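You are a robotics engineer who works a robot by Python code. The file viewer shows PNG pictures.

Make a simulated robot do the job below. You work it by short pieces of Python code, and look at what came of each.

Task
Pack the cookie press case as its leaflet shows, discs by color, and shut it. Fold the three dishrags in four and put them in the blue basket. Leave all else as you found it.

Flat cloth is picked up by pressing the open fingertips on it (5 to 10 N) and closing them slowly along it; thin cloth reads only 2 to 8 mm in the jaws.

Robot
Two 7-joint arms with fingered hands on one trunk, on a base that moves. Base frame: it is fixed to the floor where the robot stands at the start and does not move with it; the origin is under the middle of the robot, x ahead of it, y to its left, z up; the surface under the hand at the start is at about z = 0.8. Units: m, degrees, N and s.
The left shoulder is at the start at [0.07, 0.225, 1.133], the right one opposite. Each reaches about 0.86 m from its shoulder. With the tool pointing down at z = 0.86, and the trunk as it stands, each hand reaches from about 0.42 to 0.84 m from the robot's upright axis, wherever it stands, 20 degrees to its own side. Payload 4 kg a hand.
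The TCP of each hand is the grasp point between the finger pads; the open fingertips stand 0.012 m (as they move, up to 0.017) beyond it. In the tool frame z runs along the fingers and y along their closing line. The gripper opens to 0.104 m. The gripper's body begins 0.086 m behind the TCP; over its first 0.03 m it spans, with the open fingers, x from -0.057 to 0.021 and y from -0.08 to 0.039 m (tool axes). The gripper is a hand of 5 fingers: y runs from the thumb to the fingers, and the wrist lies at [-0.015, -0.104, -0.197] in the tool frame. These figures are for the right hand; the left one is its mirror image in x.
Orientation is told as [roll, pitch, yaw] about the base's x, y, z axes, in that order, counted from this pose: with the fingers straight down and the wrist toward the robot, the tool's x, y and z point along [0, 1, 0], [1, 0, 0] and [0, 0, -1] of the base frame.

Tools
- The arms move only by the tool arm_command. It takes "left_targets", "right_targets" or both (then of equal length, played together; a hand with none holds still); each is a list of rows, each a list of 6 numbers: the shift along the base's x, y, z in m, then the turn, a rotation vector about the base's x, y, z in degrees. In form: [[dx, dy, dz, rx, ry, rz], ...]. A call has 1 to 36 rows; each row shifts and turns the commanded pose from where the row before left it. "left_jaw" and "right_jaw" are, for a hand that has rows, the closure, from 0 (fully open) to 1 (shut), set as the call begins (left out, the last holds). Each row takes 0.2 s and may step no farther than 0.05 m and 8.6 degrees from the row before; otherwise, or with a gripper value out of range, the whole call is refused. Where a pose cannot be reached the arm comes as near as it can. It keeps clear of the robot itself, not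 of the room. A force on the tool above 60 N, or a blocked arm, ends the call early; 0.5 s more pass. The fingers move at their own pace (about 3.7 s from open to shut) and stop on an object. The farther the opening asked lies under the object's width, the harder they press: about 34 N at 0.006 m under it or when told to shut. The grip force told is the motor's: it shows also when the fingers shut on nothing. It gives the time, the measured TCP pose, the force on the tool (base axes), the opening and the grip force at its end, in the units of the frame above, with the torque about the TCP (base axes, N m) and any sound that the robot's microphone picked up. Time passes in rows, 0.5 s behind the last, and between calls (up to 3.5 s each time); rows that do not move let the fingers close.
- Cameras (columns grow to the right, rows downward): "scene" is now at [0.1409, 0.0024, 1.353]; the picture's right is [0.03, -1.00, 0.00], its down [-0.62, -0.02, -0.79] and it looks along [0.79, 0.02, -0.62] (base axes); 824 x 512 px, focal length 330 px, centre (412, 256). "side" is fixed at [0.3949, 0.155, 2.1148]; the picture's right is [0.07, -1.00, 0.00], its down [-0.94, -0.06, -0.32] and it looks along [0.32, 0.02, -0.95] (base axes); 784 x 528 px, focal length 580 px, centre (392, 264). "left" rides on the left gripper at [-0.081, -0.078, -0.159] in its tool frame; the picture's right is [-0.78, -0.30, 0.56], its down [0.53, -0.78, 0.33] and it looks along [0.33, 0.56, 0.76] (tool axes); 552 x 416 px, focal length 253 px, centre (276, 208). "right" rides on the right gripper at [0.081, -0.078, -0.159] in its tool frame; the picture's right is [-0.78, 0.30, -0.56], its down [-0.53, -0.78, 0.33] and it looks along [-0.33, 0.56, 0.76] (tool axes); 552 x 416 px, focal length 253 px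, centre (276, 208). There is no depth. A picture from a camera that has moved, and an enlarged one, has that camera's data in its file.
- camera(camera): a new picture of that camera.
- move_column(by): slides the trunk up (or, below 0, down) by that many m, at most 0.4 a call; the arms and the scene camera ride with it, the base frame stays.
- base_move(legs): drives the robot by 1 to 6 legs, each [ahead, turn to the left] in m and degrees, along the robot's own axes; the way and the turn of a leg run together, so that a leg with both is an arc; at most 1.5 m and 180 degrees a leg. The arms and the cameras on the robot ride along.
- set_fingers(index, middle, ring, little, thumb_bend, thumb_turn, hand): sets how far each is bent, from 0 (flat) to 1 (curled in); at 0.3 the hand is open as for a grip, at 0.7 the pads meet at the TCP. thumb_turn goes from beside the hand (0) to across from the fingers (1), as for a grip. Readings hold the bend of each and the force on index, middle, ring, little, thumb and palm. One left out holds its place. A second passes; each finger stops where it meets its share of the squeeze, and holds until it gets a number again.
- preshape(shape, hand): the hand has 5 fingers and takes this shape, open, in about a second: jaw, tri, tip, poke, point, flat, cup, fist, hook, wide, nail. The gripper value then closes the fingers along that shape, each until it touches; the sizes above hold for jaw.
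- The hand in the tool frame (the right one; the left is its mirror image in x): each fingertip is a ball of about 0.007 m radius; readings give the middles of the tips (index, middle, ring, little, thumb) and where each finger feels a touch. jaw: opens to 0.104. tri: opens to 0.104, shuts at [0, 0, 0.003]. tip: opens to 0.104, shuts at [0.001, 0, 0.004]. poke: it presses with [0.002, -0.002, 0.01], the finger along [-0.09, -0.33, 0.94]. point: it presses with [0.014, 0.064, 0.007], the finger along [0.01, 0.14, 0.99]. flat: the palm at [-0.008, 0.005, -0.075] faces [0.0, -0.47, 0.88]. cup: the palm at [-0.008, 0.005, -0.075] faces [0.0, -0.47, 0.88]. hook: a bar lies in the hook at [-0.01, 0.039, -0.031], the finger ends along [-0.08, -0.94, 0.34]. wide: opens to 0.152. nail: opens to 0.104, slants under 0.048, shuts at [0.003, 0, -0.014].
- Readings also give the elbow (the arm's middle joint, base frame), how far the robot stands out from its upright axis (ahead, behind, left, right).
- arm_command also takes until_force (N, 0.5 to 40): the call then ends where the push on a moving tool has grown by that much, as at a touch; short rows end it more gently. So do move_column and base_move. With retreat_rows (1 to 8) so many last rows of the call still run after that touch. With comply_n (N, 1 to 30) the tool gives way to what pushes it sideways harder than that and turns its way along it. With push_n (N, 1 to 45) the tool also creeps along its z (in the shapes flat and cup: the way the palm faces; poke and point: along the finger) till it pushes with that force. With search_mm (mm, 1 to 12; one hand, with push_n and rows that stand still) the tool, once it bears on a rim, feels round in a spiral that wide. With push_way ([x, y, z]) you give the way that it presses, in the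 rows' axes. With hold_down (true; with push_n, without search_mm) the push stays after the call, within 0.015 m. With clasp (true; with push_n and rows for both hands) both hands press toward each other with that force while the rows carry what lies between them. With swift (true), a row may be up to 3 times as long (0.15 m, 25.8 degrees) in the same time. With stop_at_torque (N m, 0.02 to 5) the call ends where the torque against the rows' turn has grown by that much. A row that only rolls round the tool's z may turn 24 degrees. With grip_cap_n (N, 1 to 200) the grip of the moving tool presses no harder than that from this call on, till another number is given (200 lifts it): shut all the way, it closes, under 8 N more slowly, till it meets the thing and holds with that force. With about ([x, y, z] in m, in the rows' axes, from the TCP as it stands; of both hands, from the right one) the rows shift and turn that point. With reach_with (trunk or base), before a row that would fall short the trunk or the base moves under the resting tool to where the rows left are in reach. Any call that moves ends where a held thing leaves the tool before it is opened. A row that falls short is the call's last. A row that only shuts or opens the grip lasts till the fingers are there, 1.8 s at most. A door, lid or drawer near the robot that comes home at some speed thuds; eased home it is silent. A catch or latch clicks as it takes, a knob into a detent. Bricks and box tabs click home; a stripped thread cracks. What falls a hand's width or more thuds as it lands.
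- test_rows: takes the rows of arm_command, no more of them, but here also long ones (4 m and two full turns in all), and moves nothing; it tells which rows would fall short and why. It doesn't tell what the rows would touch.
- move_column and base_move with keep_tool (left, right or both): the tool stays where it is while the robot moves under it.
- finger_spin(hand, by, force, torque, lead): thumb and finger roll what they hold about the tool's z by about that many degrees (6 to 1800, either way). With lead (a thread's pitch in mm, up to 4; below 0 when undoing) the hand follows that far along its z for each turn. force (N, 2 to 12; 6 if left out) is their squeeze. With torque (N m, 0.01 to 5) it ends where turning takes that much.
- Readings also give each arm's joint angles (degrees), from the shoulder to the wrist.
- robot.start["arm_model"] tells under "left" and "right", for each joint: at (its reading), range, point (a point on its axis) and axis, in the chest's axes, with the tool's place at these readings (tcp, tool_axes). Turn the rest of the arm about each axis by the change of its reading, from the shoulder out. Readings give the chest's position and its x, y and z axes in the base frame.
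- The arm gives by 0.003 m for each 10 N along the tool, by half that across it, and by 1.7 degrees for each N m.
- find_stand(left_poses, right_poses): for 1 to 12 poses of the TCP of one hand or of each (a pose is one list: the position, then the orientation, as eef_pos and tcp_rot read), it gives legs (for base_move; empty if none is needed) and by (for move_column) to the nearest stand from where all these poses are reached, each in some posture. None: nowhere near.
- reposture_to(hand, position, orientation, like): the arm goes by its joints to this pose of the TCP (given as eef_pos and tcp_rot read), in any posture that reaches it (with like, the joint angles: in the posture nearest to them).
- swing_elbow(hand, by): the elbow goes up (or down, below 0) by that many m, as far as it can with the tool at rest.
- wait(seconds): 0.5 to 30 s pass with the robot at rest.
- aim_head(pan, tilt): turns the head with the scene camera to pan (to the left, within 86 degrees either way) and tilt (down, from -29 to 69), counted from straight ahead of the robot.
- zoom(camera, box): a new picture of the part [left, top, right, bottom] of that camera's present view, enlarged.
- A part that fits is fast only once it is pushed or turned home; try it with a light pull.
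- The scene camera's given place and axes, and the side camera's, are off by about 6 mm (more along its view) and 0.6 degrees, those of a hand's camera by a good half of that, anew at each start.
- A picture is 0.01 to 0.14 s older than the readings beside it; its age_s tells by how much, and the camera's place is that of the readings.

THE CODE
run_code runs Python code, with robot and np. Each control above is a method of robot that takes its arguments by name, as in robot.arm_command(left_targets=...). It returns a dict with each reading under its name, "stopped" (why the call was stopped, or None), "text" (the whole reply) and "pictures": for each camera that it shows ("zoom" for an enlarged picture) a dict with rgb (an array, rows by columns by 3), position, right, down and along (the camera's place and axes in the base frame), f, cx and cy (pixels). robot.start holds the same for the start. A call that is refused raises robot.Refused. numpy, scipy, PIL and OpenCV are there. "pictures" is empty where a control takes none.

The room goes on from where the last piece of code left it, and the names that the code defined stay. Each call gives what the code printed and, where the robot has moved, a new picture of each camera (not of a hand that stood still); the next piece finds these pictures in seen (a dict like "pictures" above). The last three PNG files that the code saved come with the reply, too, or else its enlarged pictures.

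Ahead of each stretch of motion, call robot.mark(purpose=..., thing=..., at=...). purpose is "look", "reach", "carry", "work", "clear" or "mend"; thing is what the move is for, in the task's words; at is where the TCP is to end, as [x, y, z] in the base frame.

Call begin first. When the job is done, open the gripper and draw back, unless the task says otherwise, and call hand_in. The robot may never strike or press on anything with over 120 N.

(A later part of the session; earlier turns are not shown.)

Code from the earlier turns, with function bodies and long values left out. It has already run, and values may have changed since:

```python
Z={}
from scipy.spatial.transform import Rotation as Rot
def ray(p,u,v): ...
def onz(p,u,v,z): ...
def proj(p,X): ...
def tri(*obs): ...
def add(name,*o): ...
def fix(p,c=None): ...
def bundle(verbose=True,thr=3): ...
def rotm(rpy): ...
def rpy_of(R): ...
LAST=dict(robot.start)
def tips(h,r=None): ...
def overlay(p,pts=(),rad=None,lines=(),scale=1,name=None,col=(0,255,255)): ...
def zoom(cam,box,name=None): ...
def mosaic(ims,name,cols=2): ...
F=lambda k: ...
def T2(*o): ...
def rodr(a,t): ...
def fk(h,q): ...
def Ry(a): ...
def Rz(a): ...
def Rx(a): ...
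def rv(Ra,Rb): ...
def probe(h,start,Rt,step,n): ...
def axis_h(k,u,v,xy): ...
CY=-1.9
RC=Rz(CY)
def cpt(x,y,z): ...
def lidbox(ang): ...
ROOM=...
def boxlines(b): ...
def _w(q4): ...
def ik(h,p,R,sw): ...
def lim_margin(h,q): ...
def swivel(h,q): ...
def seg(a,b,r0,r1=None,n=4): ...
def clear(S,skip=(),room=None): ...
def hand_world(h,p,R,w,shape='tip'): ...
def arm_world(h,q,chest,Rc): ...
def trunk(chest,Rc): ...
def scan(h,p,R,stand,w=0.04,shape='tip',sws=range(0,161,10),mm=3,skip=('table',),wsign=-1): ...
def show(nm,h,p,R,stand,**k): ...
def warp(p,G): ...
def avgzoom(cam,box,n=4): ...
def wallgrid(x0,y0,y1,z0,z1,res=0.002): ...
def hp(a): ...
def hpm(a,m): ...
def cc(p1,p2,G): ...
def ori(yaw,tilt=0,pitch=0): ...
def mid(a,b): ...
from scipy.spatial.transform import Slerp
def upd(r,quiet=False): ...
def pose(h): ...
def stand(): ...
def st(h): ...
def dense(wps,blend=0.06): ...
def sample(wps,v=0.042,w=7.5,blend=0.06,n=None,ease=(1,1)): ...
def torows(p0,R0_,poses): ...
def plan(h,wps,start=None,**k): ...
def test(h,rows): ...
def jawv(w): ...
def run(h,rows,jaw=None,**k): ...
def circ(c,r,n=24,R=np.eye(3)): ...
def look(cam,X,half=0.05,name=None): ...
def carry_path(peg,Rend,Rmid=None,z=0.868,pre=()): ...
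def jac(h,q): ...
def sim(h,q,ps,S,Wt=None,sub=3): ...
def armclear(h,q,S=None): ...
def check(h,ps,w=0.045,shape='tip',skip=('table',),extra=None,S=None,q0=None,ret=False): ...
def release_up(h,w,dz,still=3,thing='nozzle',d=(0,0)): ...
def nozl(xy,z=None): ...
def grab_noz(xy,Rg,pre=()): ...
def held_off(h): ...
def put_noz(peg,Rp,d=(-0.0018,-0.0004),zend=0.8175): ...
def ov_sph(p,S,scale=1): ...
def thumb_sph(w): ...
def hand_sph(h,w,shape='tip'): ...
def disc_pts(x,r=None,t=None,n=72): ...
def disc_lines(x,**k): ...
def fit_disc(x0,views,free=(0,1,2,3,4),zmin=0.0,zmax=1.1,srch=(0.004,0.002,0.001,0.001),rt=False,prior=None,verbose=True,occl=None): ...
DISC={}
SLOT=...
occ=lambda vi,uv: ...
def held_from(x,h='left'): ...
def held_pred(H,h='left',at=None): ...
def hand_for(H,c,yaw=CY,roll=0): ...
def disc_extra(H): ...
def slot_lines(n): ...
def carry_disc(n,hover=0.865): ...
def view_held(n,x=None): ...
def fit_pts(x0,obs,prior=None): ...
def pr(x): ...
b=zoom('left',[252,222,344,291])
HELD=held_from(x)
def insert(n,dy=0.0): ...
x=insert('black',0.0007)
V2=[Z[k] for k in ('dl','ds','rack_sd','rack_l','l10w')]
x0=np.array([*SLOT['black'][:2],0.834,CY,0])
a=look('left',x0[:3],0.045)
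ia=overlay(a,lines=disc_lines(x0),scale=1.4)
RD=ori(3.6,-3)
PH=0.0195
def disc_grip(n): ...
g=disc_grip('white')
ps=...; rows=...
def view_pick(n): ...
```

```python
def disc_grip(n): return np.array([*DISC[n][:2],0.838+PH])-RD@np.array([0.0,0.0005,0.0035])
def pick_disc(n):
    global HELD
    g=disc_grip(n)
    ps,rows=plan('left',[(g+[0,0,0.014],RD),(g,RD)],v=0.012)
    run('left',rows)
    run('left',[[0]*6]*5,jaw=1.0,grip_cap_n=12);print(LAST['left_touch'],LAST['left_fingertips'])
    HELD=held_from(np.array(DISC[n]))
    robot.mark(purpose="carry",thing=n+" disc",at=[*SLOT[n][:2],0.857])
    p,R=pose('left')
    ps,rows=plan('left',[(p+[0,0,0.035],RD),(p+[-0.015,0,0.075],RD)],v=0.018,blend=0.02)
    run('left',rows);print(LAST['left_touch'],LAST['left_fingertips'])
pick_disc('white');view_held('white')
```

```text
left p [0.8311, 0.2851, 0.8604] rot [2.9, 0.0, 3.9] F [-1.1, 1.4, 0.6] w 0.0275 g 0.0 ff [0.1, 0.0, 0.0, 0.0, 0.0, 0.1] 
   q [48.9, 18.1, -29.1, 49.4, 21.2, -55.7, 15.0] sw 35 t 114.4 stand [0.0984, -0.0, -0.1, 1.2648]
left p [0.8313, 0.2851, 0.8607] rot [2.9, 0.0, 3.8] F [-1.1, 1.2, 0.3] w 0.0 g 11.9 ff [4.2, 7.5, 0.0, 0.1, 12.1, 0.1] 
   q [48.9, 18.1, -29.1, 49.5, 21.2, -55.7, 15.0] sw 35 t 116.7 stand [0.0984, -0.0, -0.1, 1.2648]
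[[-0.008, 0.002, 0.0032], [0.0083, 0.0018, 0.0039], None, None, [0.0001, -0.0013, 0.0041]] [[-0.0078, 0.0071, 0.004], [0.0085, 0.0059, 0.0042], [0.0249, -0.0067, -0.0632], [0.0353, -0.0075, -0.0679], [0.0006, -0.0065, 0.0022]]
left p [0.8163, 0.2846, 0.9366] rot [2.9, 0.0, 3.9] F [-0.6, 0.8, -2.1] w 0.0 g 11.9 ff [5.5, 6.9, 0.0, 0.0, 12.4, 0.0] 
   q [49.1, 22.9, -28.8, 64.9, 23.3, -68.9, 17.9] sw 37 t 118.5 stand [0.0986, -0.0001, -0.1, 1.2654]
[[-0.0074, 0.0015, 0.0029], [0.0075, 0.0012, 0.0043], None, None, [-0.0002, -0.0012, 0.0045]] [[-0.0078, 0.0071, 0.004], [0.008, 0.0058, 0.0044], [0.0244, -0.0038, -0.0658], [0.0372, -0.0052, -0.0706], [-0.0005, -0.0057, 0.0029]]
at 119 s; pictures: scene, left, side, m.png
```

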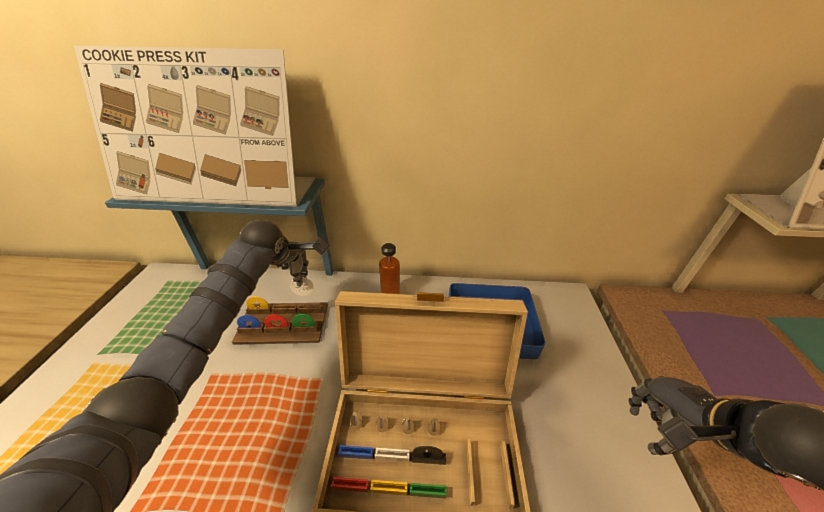

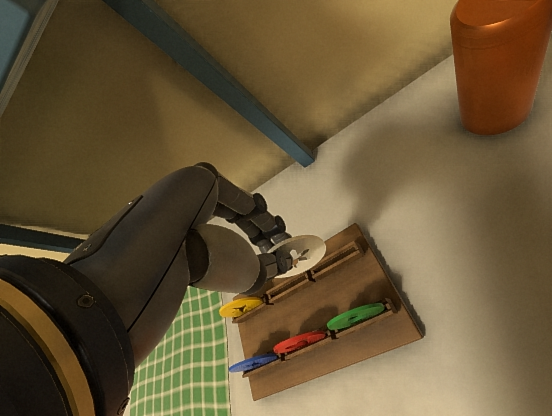

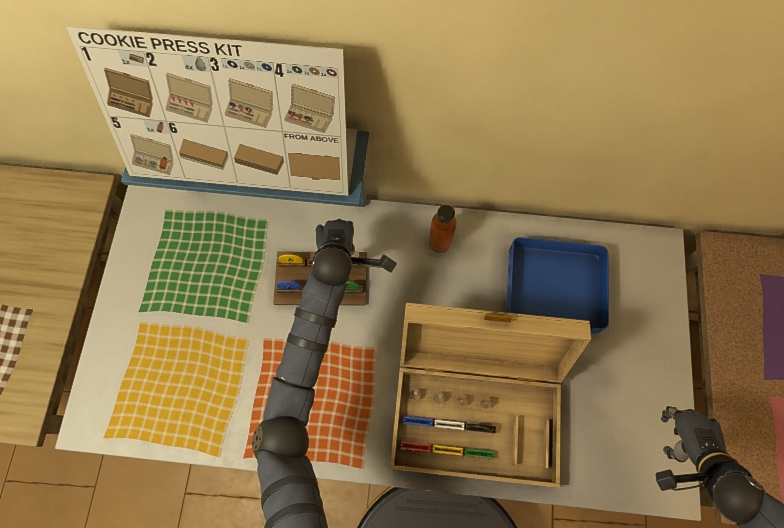

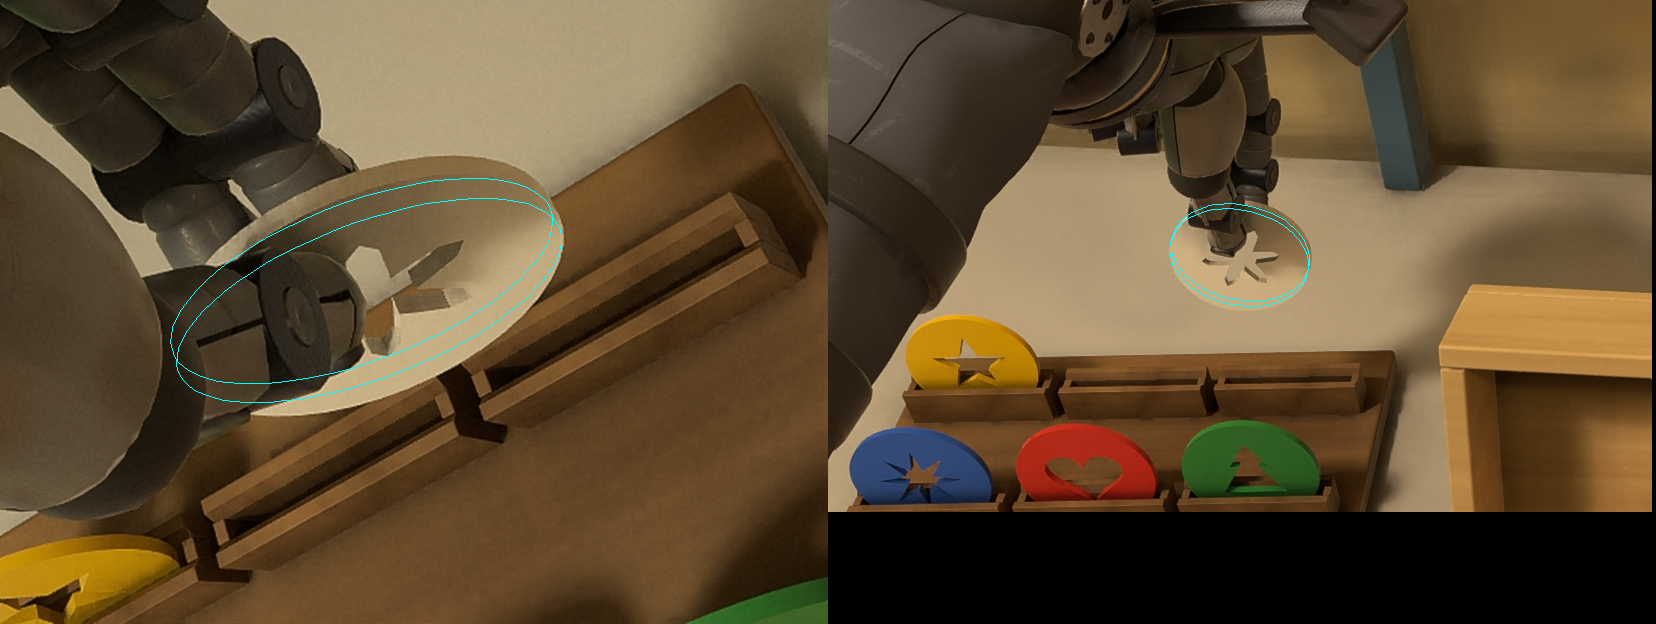

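```python
def occl_for(views,h='left'):
    p,R=pose(h);S=np.array(thumb_sph(0.002));S[:,3]+=0.002
    if h=='left': S[:,0]*=-1
    S[:,:3]=S[:,:3]@R.T+p;C=[]
    for v in views:
        q=fix(v);z=(S[:,:3]-q['position'])@q['along'];C.append((proj(q,S[:,:3]),S[:,3]*q['f']/z))
    return lambda vi,uv: bool((np.linalg.norm(C[vi][0]-uv,axis=1)<C[vi][1]).any())
x=fit_pts(held_pred(HELD),[(Z['lh'],np.array([(255,220),(310,188),(380,163),(450,156),(510,166),(548,195),(564,236),(550,283),(500,337),(430,382),(360,407),(290,416),(215,253)])/1.5),(Z['sh'],np.array([(1169,250),(1178,280),(1205,302),(1245,311),(1285,301),(1311,262),(1300,228),(1275,208),(1180,221)])-[828,0])]);print(x)
V_=[Z['lh'],Z['sh']]
x=fit_disc(x,V_,zmin=-1.1,srch=(0.0008,0.0006),occl=occl_for(V_))
mosaic([overlay(Z[k],lines=disc_lines(x),scale=s) for k,s in(('lh',1.4),('sh',1))],'m0.png')
HELD=held_from(x);print(HELD[0],HELD[1][:,0],rpy_of(hand_for(HELD,[0,0,0])[1]))
def pin_of(H,tp=np.array([0,0,0.0035])): return tp-((tp-H[0])@H[1][:,0])*H[1][:,0]
PIN=pin_of(HELD);RAD0=np.linalg.norm(PIN-HELD[0]);print(PIN,RAD0)
carry_disc('white');view_held('white')
```

```text
rms 1.0536876361504697 sd [0.1482 0.1181 0.2441 0.2643 0.1963]
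[0.8171 0.2842 0.9136 8.2871 6.2169]
[0.8175 0.2842 0.9131 8.2669 5.7984 0.0279 0.003 ] n 83 med 0.04
[-0.0017  0.0012  0.0234] [0.0705 0.992  0.1047] [ 3.343  -5.7815 -6.2893]
[0.0002 0.0031 0.0038] 0.01975664033662024
left 16 rows; hand (0.0199, 'discs', 58, 0) arm (0.1225, 'lid', 17, 1) self (0.0352, 14) lim (3, 'j4', 10) err 0.0000 end sw 20 [7.0, 17.0, -55.0, 128.0, -19.0, -92.0, 46.0]
test: every row is in reach
left p [0.4755, 0.0373, 0.8871] rot [3.4, -5.4, -6.6] F [-1.1, 0.5, 0.6] w 0.0 g 11.9 ff [5.8, 6.1, 0.1, 0.0, 11.7, 0.0] 
   q [7.4, 17.0, -54.8, 128.2, -18.3, -92.6, 45.9] sw 20 t 122.2 stand [0.0985, -0.0001, -0.1, 1.2649]
at 122 s; pictures: scene, left, side, m0.png, m.png
```

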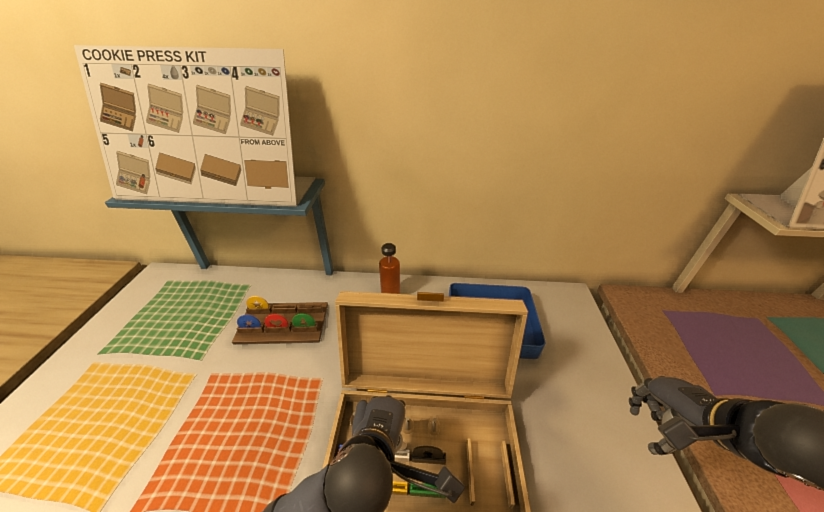

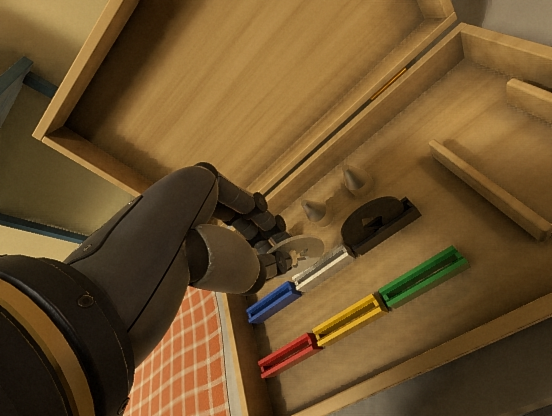

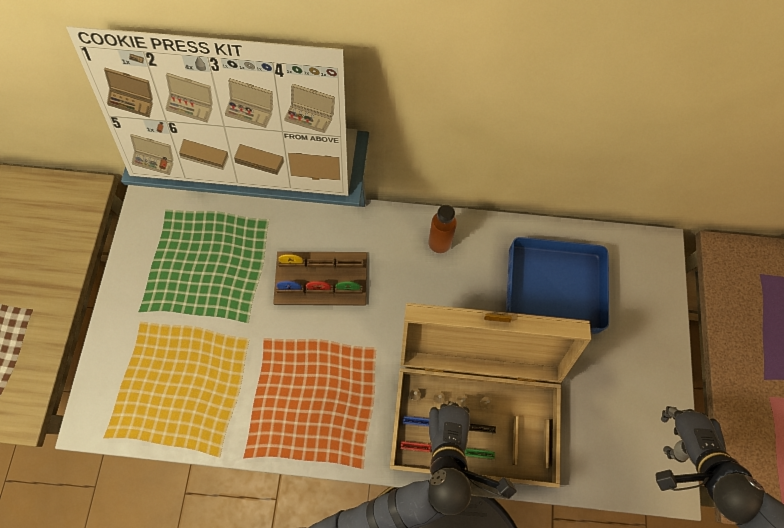

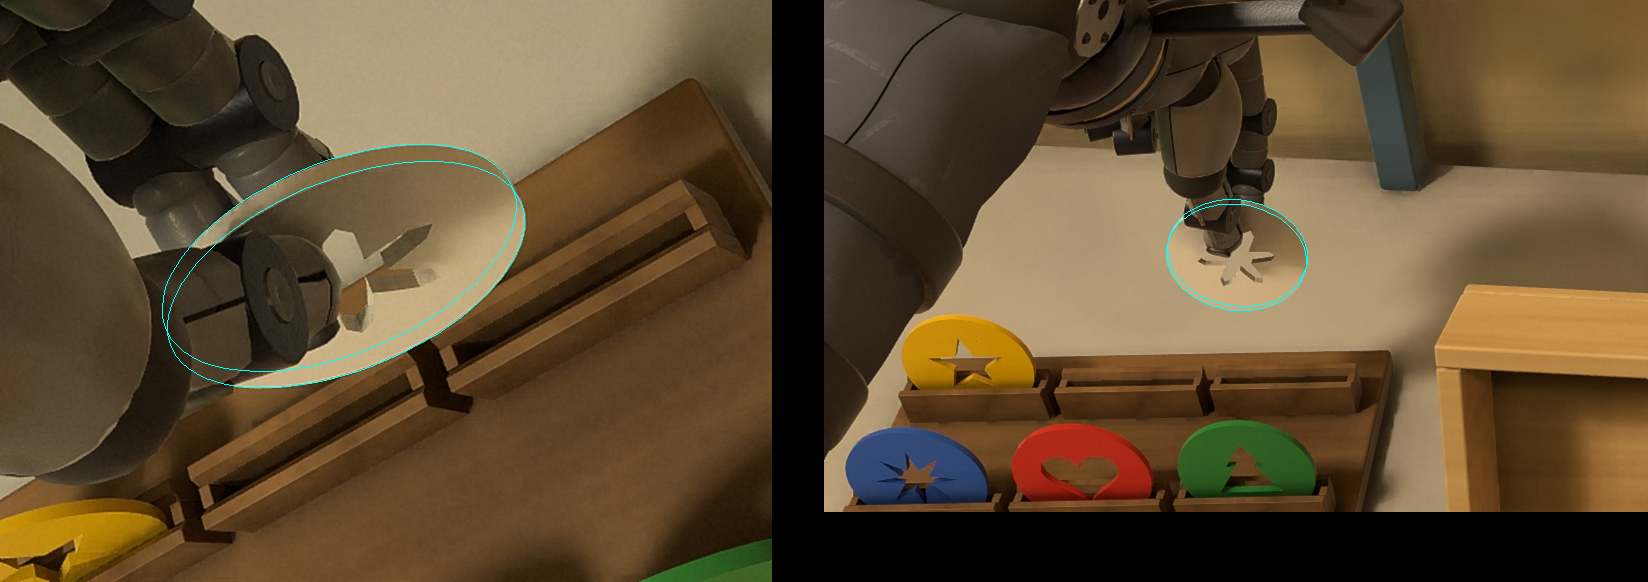

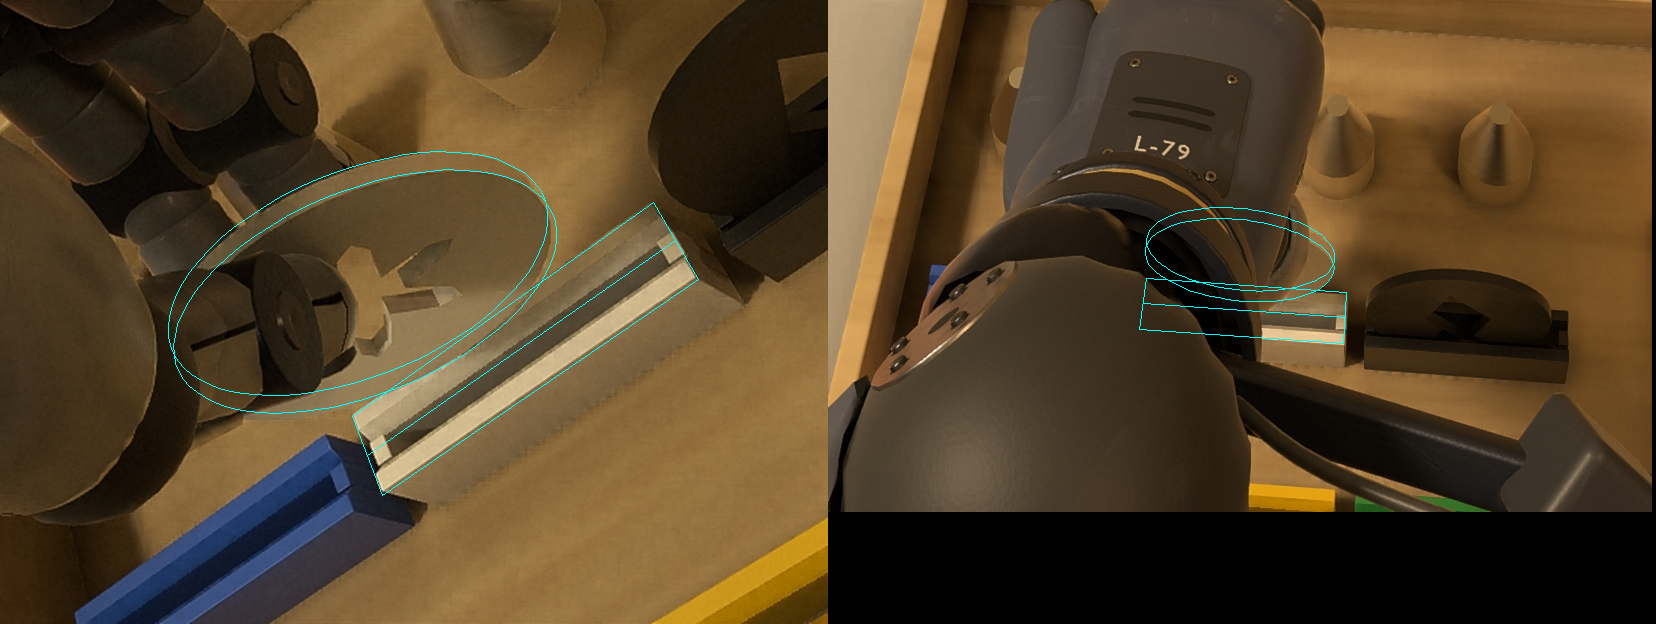

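```python
def refit_held():
    global HELD
    x0=held_pred(HELD);V_=[Z['lh']]
    x=fit_disc(x0,V_,zmin=-1.1,srch=(0.0025,0.0015,0.0008,0.0006),occl=occl_for(V_),prior=[.002,.001,.001,6,6])
    print('moved',x-x0);HELD=held_from(x);return x
x=refit_held();overlay(Z['lh'],lines=disc_lines(x),scale=1.8,name='m.png')
```

```text
[ 0.4789  0.0373  0.8639 -0.666  -0.7178  0.0279  0.003 ] n 47 med 0.05
moved [ 0.0001  0.0007  0.0001  1.5389 -1.0938]
at 122 s; pictures: m.png
```

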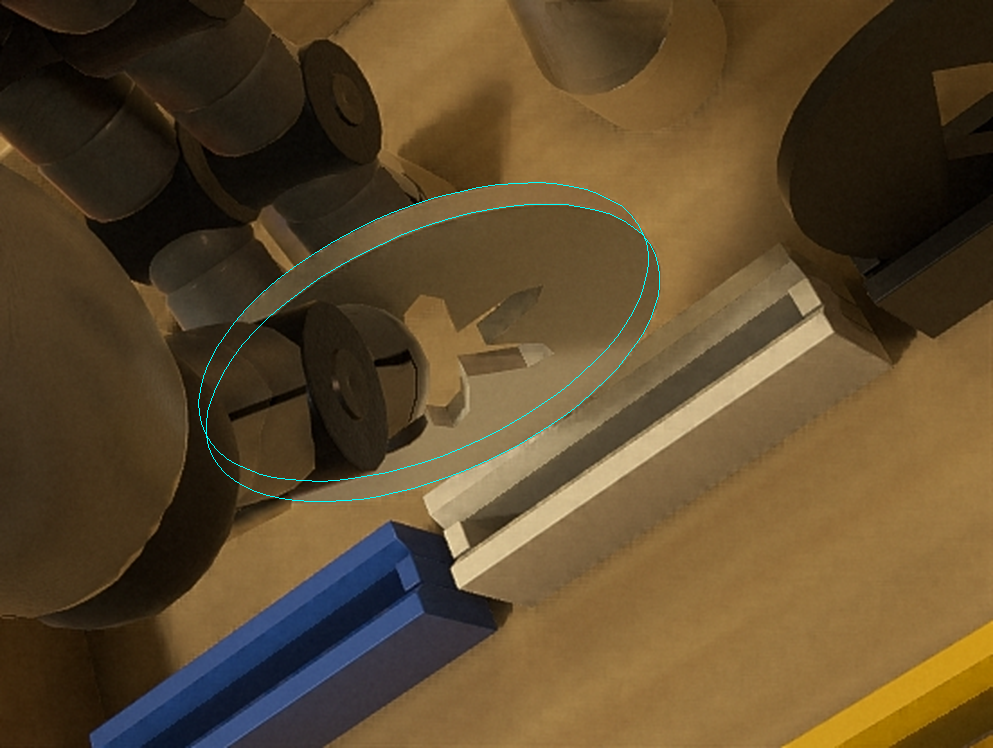

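```python
HELD_W=HELD
def goto_disc(n,prev):
    p,R=pose('left');g=disc_grip(n)
    wps=[(p+[0,0,0.055],R),([0.50,0.17,0.935],ori(0,-3,3)) if p[1]<0.08 else ([0.53,0.2,0.94],ori(0,-3,3)),([0.62,0.29,0.94],RD),(g+[0,0,0.07],RD),(g+[0,0,0.028],RD)]
    ps,rows=plan('left',wps,blend=[0,0.025,0.08,0.08,0.03,0],v=0.038)
    check('left',ps,w=0.028,shape='tri')
    if test('left',rows):
        robot.mark(purpose="clear",thing=prev+" disc",at=(p+[0,0,0.03]).tolist())
        run('left',[[0]*6]*2,jaw=jawv(0.027))
        robot.mark(purpose="reach",thing=n+" disc",at=g.tolist())
        run('left',rows)
x=insert('white',0.0007)
if x[2]<0.8375:
    goto_disc('blue','white');view_pick('blue')
else: view_held('white')
```

```text
left 9 rows; hand (0.0272, 'noz', 1, 8) arm (0.1445, 'cF', 13, 8) self (0.0397, 0) lim (16, 'j4', 0) err 0.0000 end sw 21 [6.0, 19.0, -55.0, 124.0, -18.0, -86.0, 48.0]
STOPPED: stopped in row 9 (left hand): the force on the tool changed by as much as was asked; the commanded pose now lies on the row's line, as far along as the tool got
left p [0.4762, 0.0369, 0.8567] rot [3.3, -5.0, -7.6] F [-0.2, 0.7, 1.3] w 0.0 g 12.6 ff [5.5, 6.5, 0.1, 0.0, 12.0, 0.1] 
   q [5.7, 18.5, -54.9, 124.2, -18.3, -86.6, 47.4] sw 20 t 124.8 stand [0.0983, -0.0001, -0.1, 1.2649]
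disc [ 0.4794  0.0368  0.8335 -1.6745 -0.3097] slot [0.4792 0.0366 0.8233]
left 17 rows; hand (0.0111, 'discs', 7, 16) arm (0.1487, 'table', 7, 1) self (0.0391, 1) lim (6, 'j4', 4) err 0.0000 end sw 42 [36.0, 36.0, -19.0, 68.0, 34.0, -62.0, 5.0]
test: every row is in reach
left p [0.4763, 0.0376, 0.8564] rot [3.3, -4.9, -7.6] F [0.9, 0.9, 0.0] w 0.0266 g 0.1 ff [0.0, 0.1, 0.1, 0.0, 0.0, 0.0] 
   q [5.7, 18.6, -54.8, 124.3, -18.3, -86.5, 47.4] sw 21 t 126.5 stand [0.0984, -0.0001, -0.1, 1.2649]
left p [0.7597, 0.4178, 0.8885] rot [2.8, 0.1, 3.4] F [0.5, -0.1, 0.9] w 0.0266 g 0.1 ff [0.0, 0.1, 0.0, 0.1, 0.0, 0.0] 
   q [36.5, 35.2, -18.1, 68.0, 33.6, -61.8, 4.5] sw 41 t 130.4 stand [0.0985, -0.0, -0.1, 1.265]
at 130 s; pictures: scene, left, side, m.png
```

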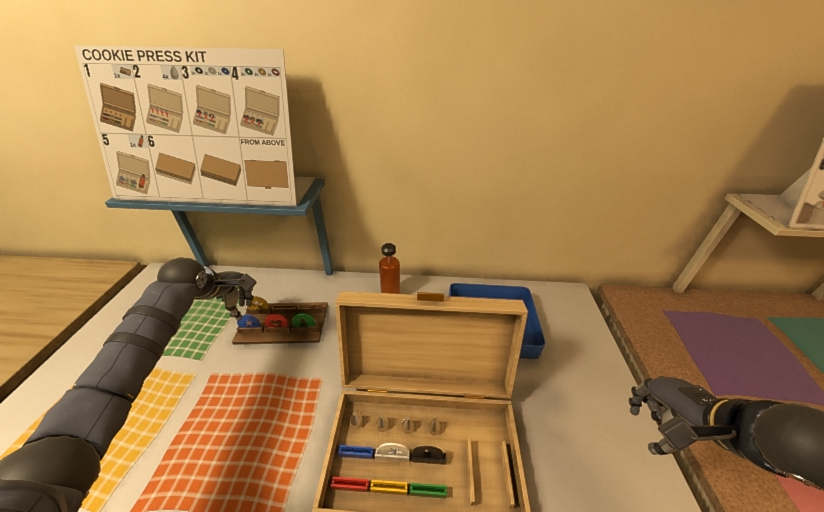

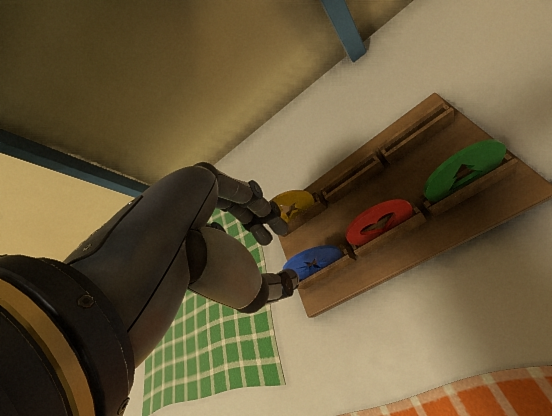

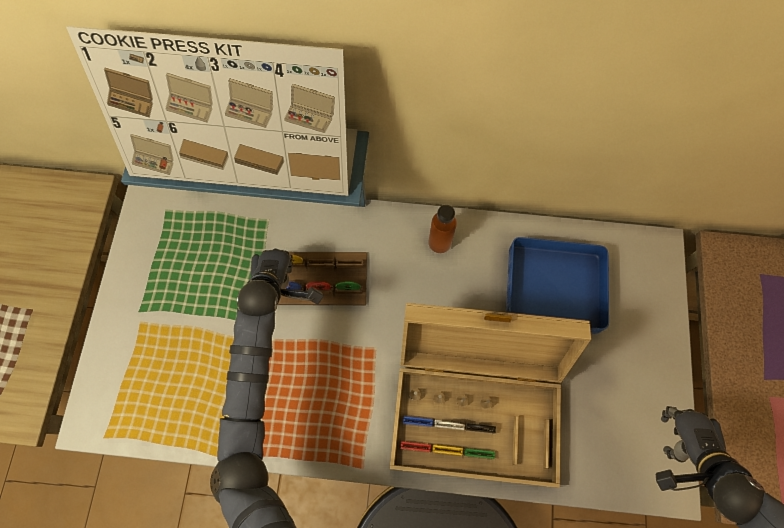

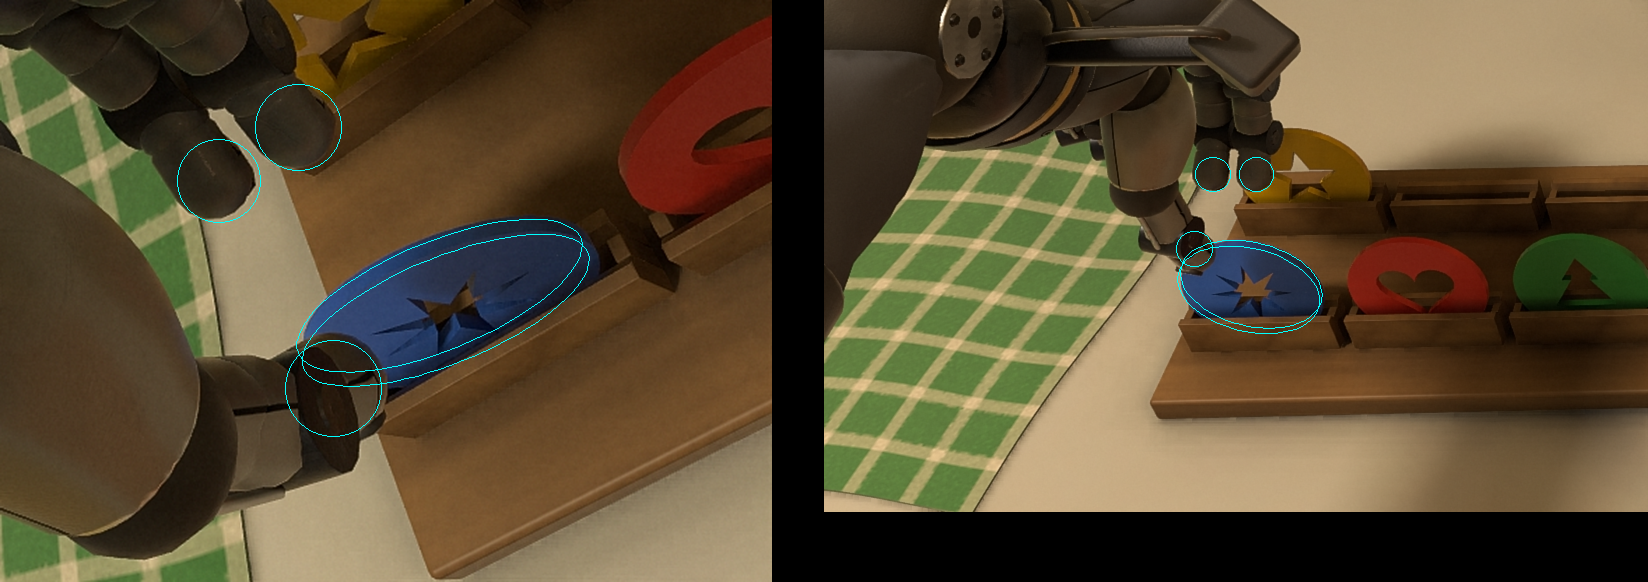

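```python
DISC['blue'][1]=0.4167
def pick_carry(n):
    global HELD
    g=disc_grip(n)
    ps,rows=plan('left',[(g+[0,0,0.014],RD),(g,RD)],v=0.012)
    run('left',rows)
    run('left',[[0]*6]*4,jaw=1.0,grip_cap_n=12);print(LAST['left_touch'])
    t=LAST['left_touch']
    if not(t[0] and t[1] and t[4]): print('odd touch');return False
    HELD=HELD_W
    pe,Re=hand_for(HELD,[*SLOT[n][:2],0.865]);p,R=pose('left')
    Rm=Slerp([0,1],Rot.from_matrix([R,Re]))([0.5,0.9]).as_matrix()
    wps=[(p+[0,0,0.03],R),(p+[-0.005,0,0.082],R),([0.60,0.28,0.945],Rm[0])]+([([max(pe[0],0.46)+0.01,0.17,0.935],Rm[1])] if pe[1]<0.08 else [])+[(pe+[0,0,0.04],Re),(pe,Re)]
    ps,rows=plan('left',wps,blend=[0,0.001,0.035]+[0.08]*(len(wps)-4)+[0.025,0],v=0.034)
    check('left',ps[3:],w=0.005,shape='tri',extra=disc_extra(HELD))
    if not test('left',rows): return False
    robot.mark(purpose="carry",thing=n+" disc",at=[*SLOT[n][:2],0.857])
    r=run('left',rows);print(LAST['left_touch'])
    x0=held_pred(HELD);look('left',x0[:3]-[0,0,0.012],0.045,name='lh')
    x=refit_held();overlay(Z['lh'],lines=disc_lines(x)+slot_lines(n),scale=1.8,name='m.png');return True
pick_carry('blue')
```

```text
left p [0.7581, 0.4165, 0.861] rot [3.3, 0.1, 3.4] F [1.3, -1.0, 0.7] w 0.0266 g 0.1 ff [0.0, 0.1, 0.0, 0.0, 0.0, 0.0] 
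   q [35.2, 34.0, -18.6, 65.4, 32.4, -58.1, 4.2] sw 42 t 131.8 stand [0.0985, -0.0, -0.1, 1.265]
left p [0.7583, 0.4166, 0.861] rot [3.3, 0.1, 3.4] F [0.2, 1.5, 0.0] w 0.0013 g 12.3 ff [5.4, 4.8, 0.1, 0.0, 10.2, 0.1] 
   q [35.2, 33.9, -18.6, 65.4, 32.3, -58.1, 4.2] sw 41 t 134.1 stand [0.0986, 0.0001, -0.1, 1.265]
[[-0.009, 0.0006, 0.003], [0.0096, 0.001, 0.0028], None, None, [-0.0007, -0.0022, 0.0031]]
left 15 rows; hand (0.0239, 'cL', 60, 14) arm (0.1722, 'table', 7, 12) self (0.0549, 13) lim (6, 'j4', 12) err 0.0000 end sw 27 [1.0, 27.0, -43.0, 134.0, -10.0, -87.0, 41.0]
test: every row is in reach
left p [0.4777, 0.1051, 0.8877] rot [3.1, -4.8, -7.5] F [0.8, 1.7, 0.3] w 0.0013 g 11.8 ff [5.5, 4.8, 0.0, 0.0, 10.2, 0.0] 
   q [1.3, 26.5, -43.3, 134.4, -9.8, -86.5, 41.2] sw 27 t 138.1 stand [0.0985, -0.0002, -0.1, 1.2643]
[[-0.0081, 0.0004, 0.0026], [0.0097, 0.0014, 0.0028], None, None, [-0.0001, -0.0019, 0.0028]]
[ 0.4799  0.1045  0.8644 -7.0151  0.7583  0.0279  0.003 ] n 49 med 0.04
moved [-0.0009 -0.0004 -0.0001 -5.4241  0.8485]
at 138 s; pictures: scene, left, side, m.png
```

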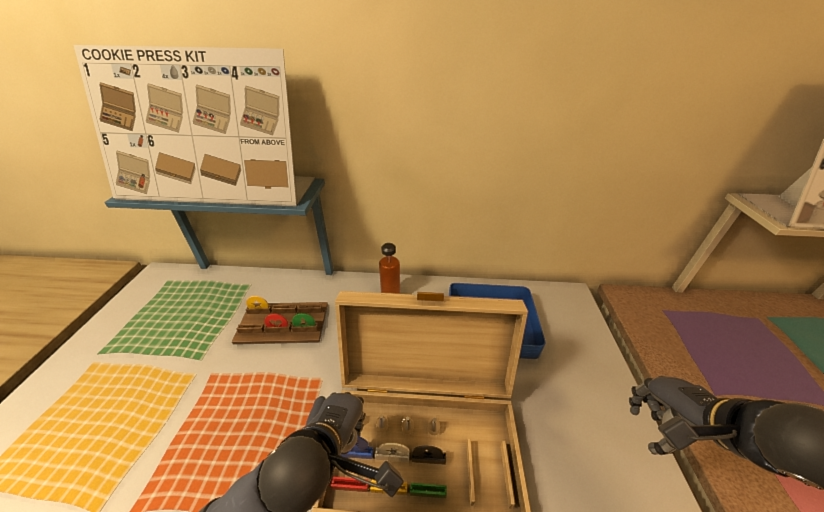

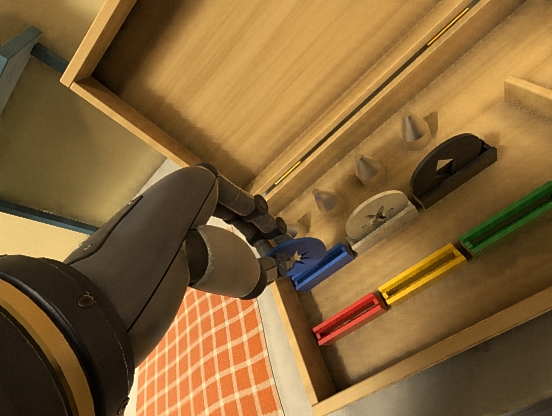

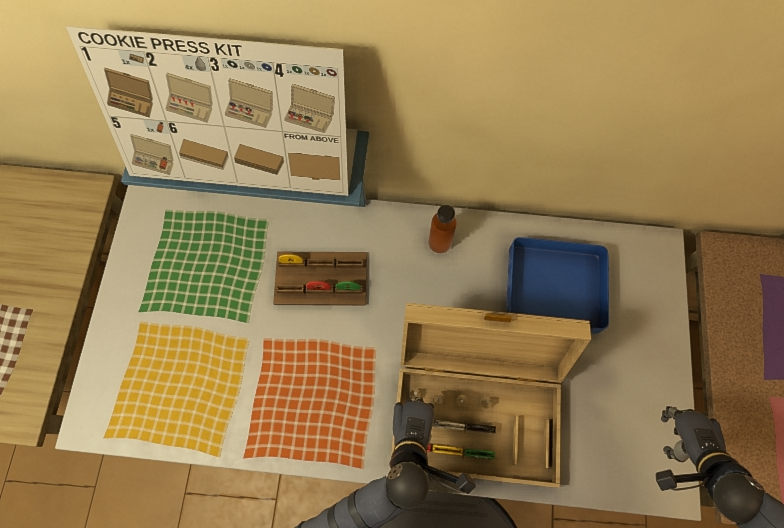

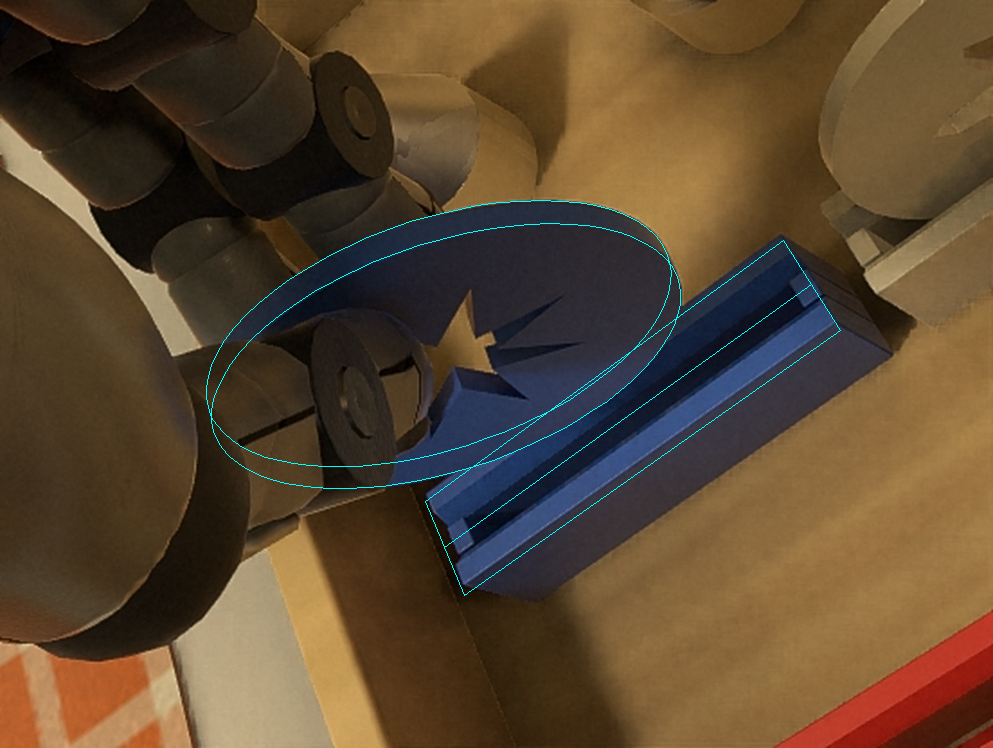

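```python
SLOT['blue'][0]+=0.0005
x=insert('blue',0.0005)
if x[2]<0.8375:
    HELD_W=((HELD[0]+HELD_W[0])/2,Slerp([0,1],Rot.from_matrix([HELD[1],HELD_W[1]]))(0.5).as_matrix())
    goto_disc('green','blue');view_pick('green')
else: view_held('blue')
```

```text
left 9 rows; hand (0.0266, 'noz', 1, 8) arm (0.1567, 'cF', 15, 8) self (0.049, 2) lim (10, 'j4', 0) err 0.0000 end sw 24 [-2.0, 25.0, -44.0, 129.0, -17.0, -82.0, 47.0]
left p [0.4796, 0.105, 0.8568] rot [3.1, -5.6, -2.6] F [1.2, 0.8, 2.9] w 0.0 g 12.1 ff [6.0, 5.0, 0.1, 0.0, 10.8, 0.1] 
   q [-1.2, 25.4, -44.9, 129.3, -16.3, -82.6, 46.8] sw 24 t 140.4 stand [0.0982, -0.0002, -0.1, 1.2649]
disc [ 0.4822  0.1046  0.8335 -2.1151 -0.0417] slot [0.4816 0.1047 0.8233]
left 14 rows; hand (0.0111, 'discs', 7, 13) arm (0.0961, 'lid', 17, 13) self (0.0485, 1) lim (7, 'j4', 2) err 0.0000 end sw 36 [37.0, 25.0, -25.0, 76.0, 19.0, -69.0, 20.0]
test: every row is in reach
left p [0.4795, 0.1051, 0.8558] rot [3.1, -5.5, -2.7] F [0.2, 1.0, 0.0] w 0.0272 g 0.1 ff [0.1, 0.1, 0.0, 0.0, 0.1, 0.0] 
   q [-1.3, 25.4, -44.9, 129.2, -16.3, -82.5, 46.8] sw 24 t 142.1 stand [0.0984, -0.0001, -0.1, 1.2648]
left p [0.768, 0.281, 0.8873] rot [3.0, 0.3, 3.6] F [0.4, -0.3, 0.6] w 0.0272 g 0.0 ff [0.1, 0.0, 0.0, 0.0, 0.0, 0.0] 
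   q [37.1, 24.0, -24.4, 75.7, 19.2, -69.0, 19.5] sw 35 t 145.4 stand [0.0986, -0.0001, -0.1, 1.2648]
at 145 s; pictures: scene, left, side, m.png
```

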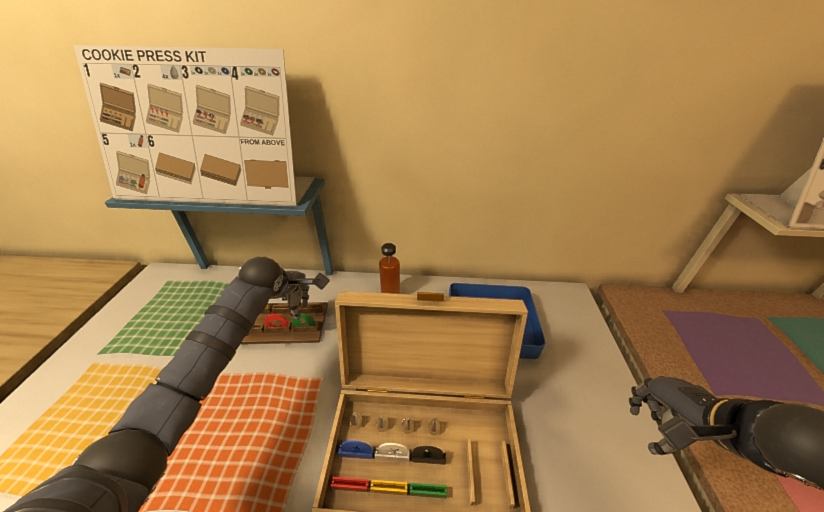

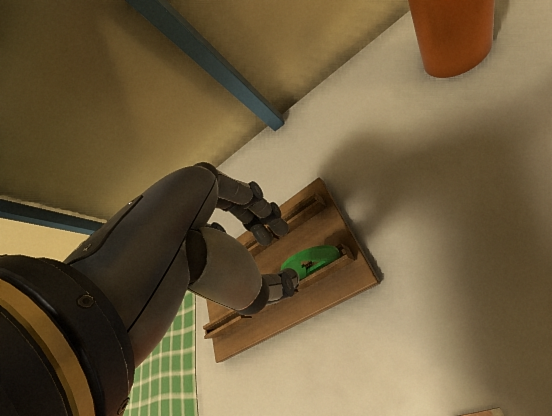

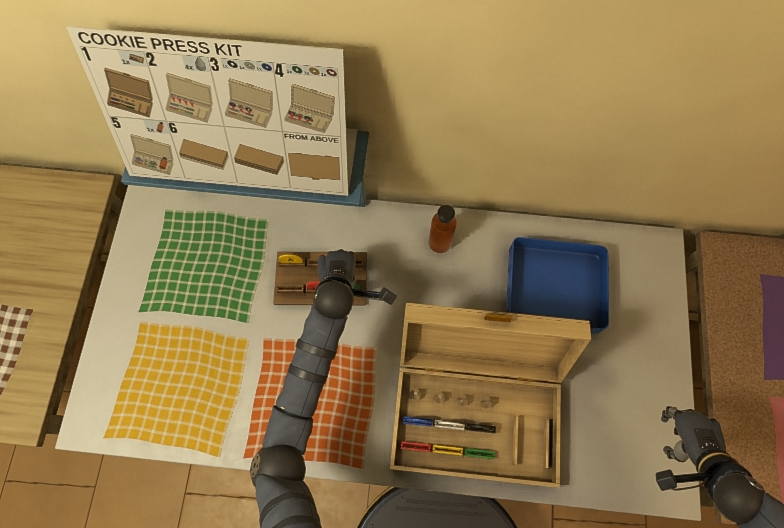

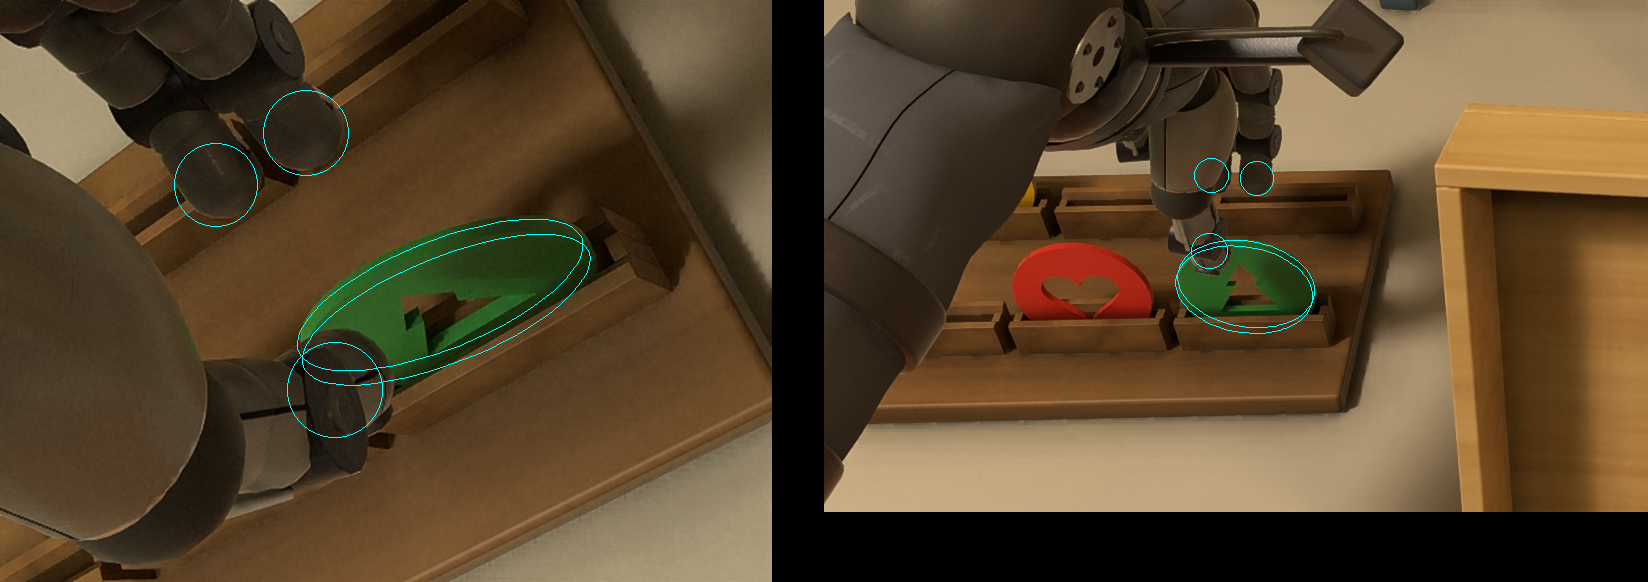

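```python
ROOM['row1']=(np.array([0.4792,0.0366,0.834]),RC,np.array([0.003,0.097,0.028]))
for n in ('green','yellow','red'):
    pe,Re=hand_for(HELD_W,[*SLOT[n][:2],0.865]);p,R=pose('left')
    Rm=Slerp([0,1],Rot.from_matrix([R,Re]))([0.5,0.9]).as_matrix()
    wps=[(p+[-0.005,0,0.055],R),([0.60,0.28,0.945],Rm[0])]+([([max(pe[0],0.46)+0.01,0.17,0.935],Rm[1])] if pe[1]<0.08 else [])+[(pe+[0,0,0.04],Re),(pe,Re),(pe-[0,0,0.032],Re)]
    ps,rows=plan('left',wps,blend=[0,0.035]+[0.08]*(len(wps)-4)+[0.025,0.01,0],v=0.034)
    check('left',ps[3:],w=0.005,shape='tri');test('left',rows)
```

```text
left 18 rows; hand (0.0215, 'row1', 9, 17) arm (0.1314, 'lid', 17, 0) self (-0.0037, 14) lim (1, 'j4', 9) err 0.0000 end sw 5 [1.0, 8.0, -64.0, 121.0, -33.0, -92.0, 51.0]
test: every row is in reach
left 16 rows; hand (0.0214, 'row1', 9, 15) arm (0.1316, 'lid', 17, 0) self (-0.0082, 12) lim (0, 'j4', 9) err 0.0000 end sw 9 [-4.0, 18.0, -57.0, 129.0, -28.0, -88.0, 49.0]
test: every row is in reach
left 14 rows; hand (0.0213, 'row1', 9, 13) arm (0.1319, 'lid', 17, 0) self (0.0111, 11) lim (-1, 'j4', 10) err 0.0000 end sw 19 [-9.0, 29.0, -47.0, 136.0, -22.0, -82.0, 47.0]
test: left hand would fall short: row 13, 14 (row 13: joint 4 at its end (1 is at the shoulder); short by 0.012 m and 0.0 degrees; another posture of the arm reaches the last pose; with reach_with the robot looks for a place from which the rows are in reach)
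at 145 s; pictures: scene, side
```

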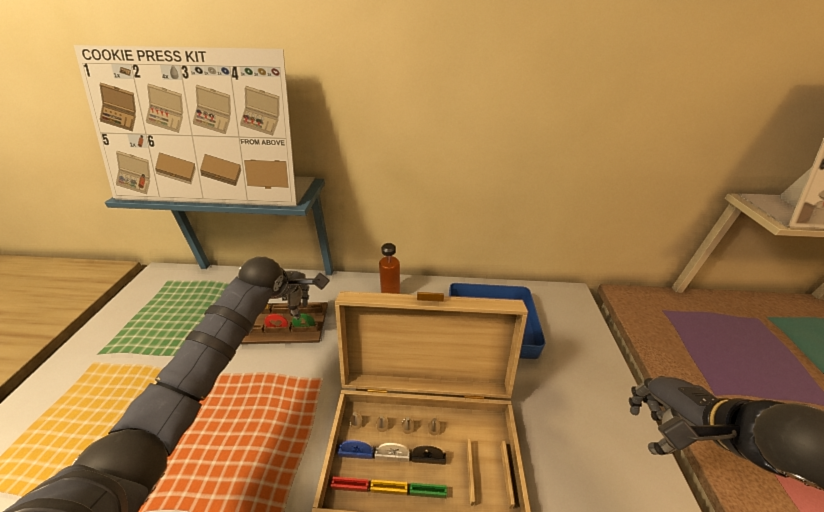

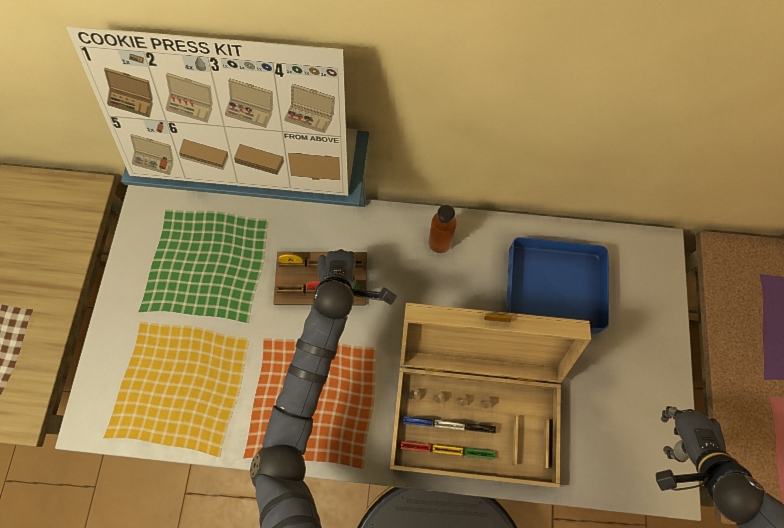

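```python
pick_carry('green')
```

```text
left p [0.767, 0.2815, 0.8608] rot [3.1, -0.3, 3.6] F [0.1, 1.3, -0.2] w 0.0272 g 0.2 ff [0.0, 0.0, 0.0, 0.0, 0.1, 0.0] 
   q [35.3, 23.4, -24.7, 73.4, 17.9, -64.7, 19.7] sw 35 t 146.7 stand [0.0985, 0.0, -0.1, 1.2648]
left p [0.7671, 0.2815, 0.8609] rot [3.0, -0.3, 3.6] F [0.4, 1.3, -0.2] w 0.0 g 12.5 ff [6.6, 5.0, 0.0, 0.0, 11.4, 0.1] 
   q [35.3, 23.4, -24.7, 73.4, 17.9, -64.7, 19.7] sw 35 t 148.9 stand [0.0986, 0.0, -0.1, 1.2648]
[[-0.0088, -0.0007, 0.004], [0.0095, -0.0006, 0.0026], None, None, [-0.0003, -0.0042, 0.0024]]
left 18 rows; hand (0.0245, 'row1', 58, 10) arm (0.1239, 'lid', 17, 0) self (-0.0038, 15) lim (1, 'j4', 10) err 0.0000 end sw 5 [2.0, 5.0, -64.0, 125.0, -33.0, -98.0, 47.0]
test: every row is in reach
left p [0.4219, -0.0299, 0.8882] rot [3.3, -5.2, -4.8] F [0.6, -0.4, 0.1] w 0.0 g 11.9 ff [6.4, 5.2, 0.0, 0.0, 11.4, 0.0] 
   q [2.4, 5.5, -64.3, 124.6, -33.1, -98.2, 47.8] sw 6 t 153.6 stand [0.0984, -0.0004, -0.1, 1.2644]
[[-0.0083, -0.0011, 0.0045], [0.0091, -0.0014, 0.0033], None, None, [-0.0003, -0.004, 0.0026]]
[  0.4247  -0.0299   0.8651 -10.0733   4.3412   0.0279   0.003 ] n 43 med 0.28
moved [-0.      0.0002  0.0001 -8.4877  4.4205]
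at 154 s; pictures: scene, left, side, m.png
```

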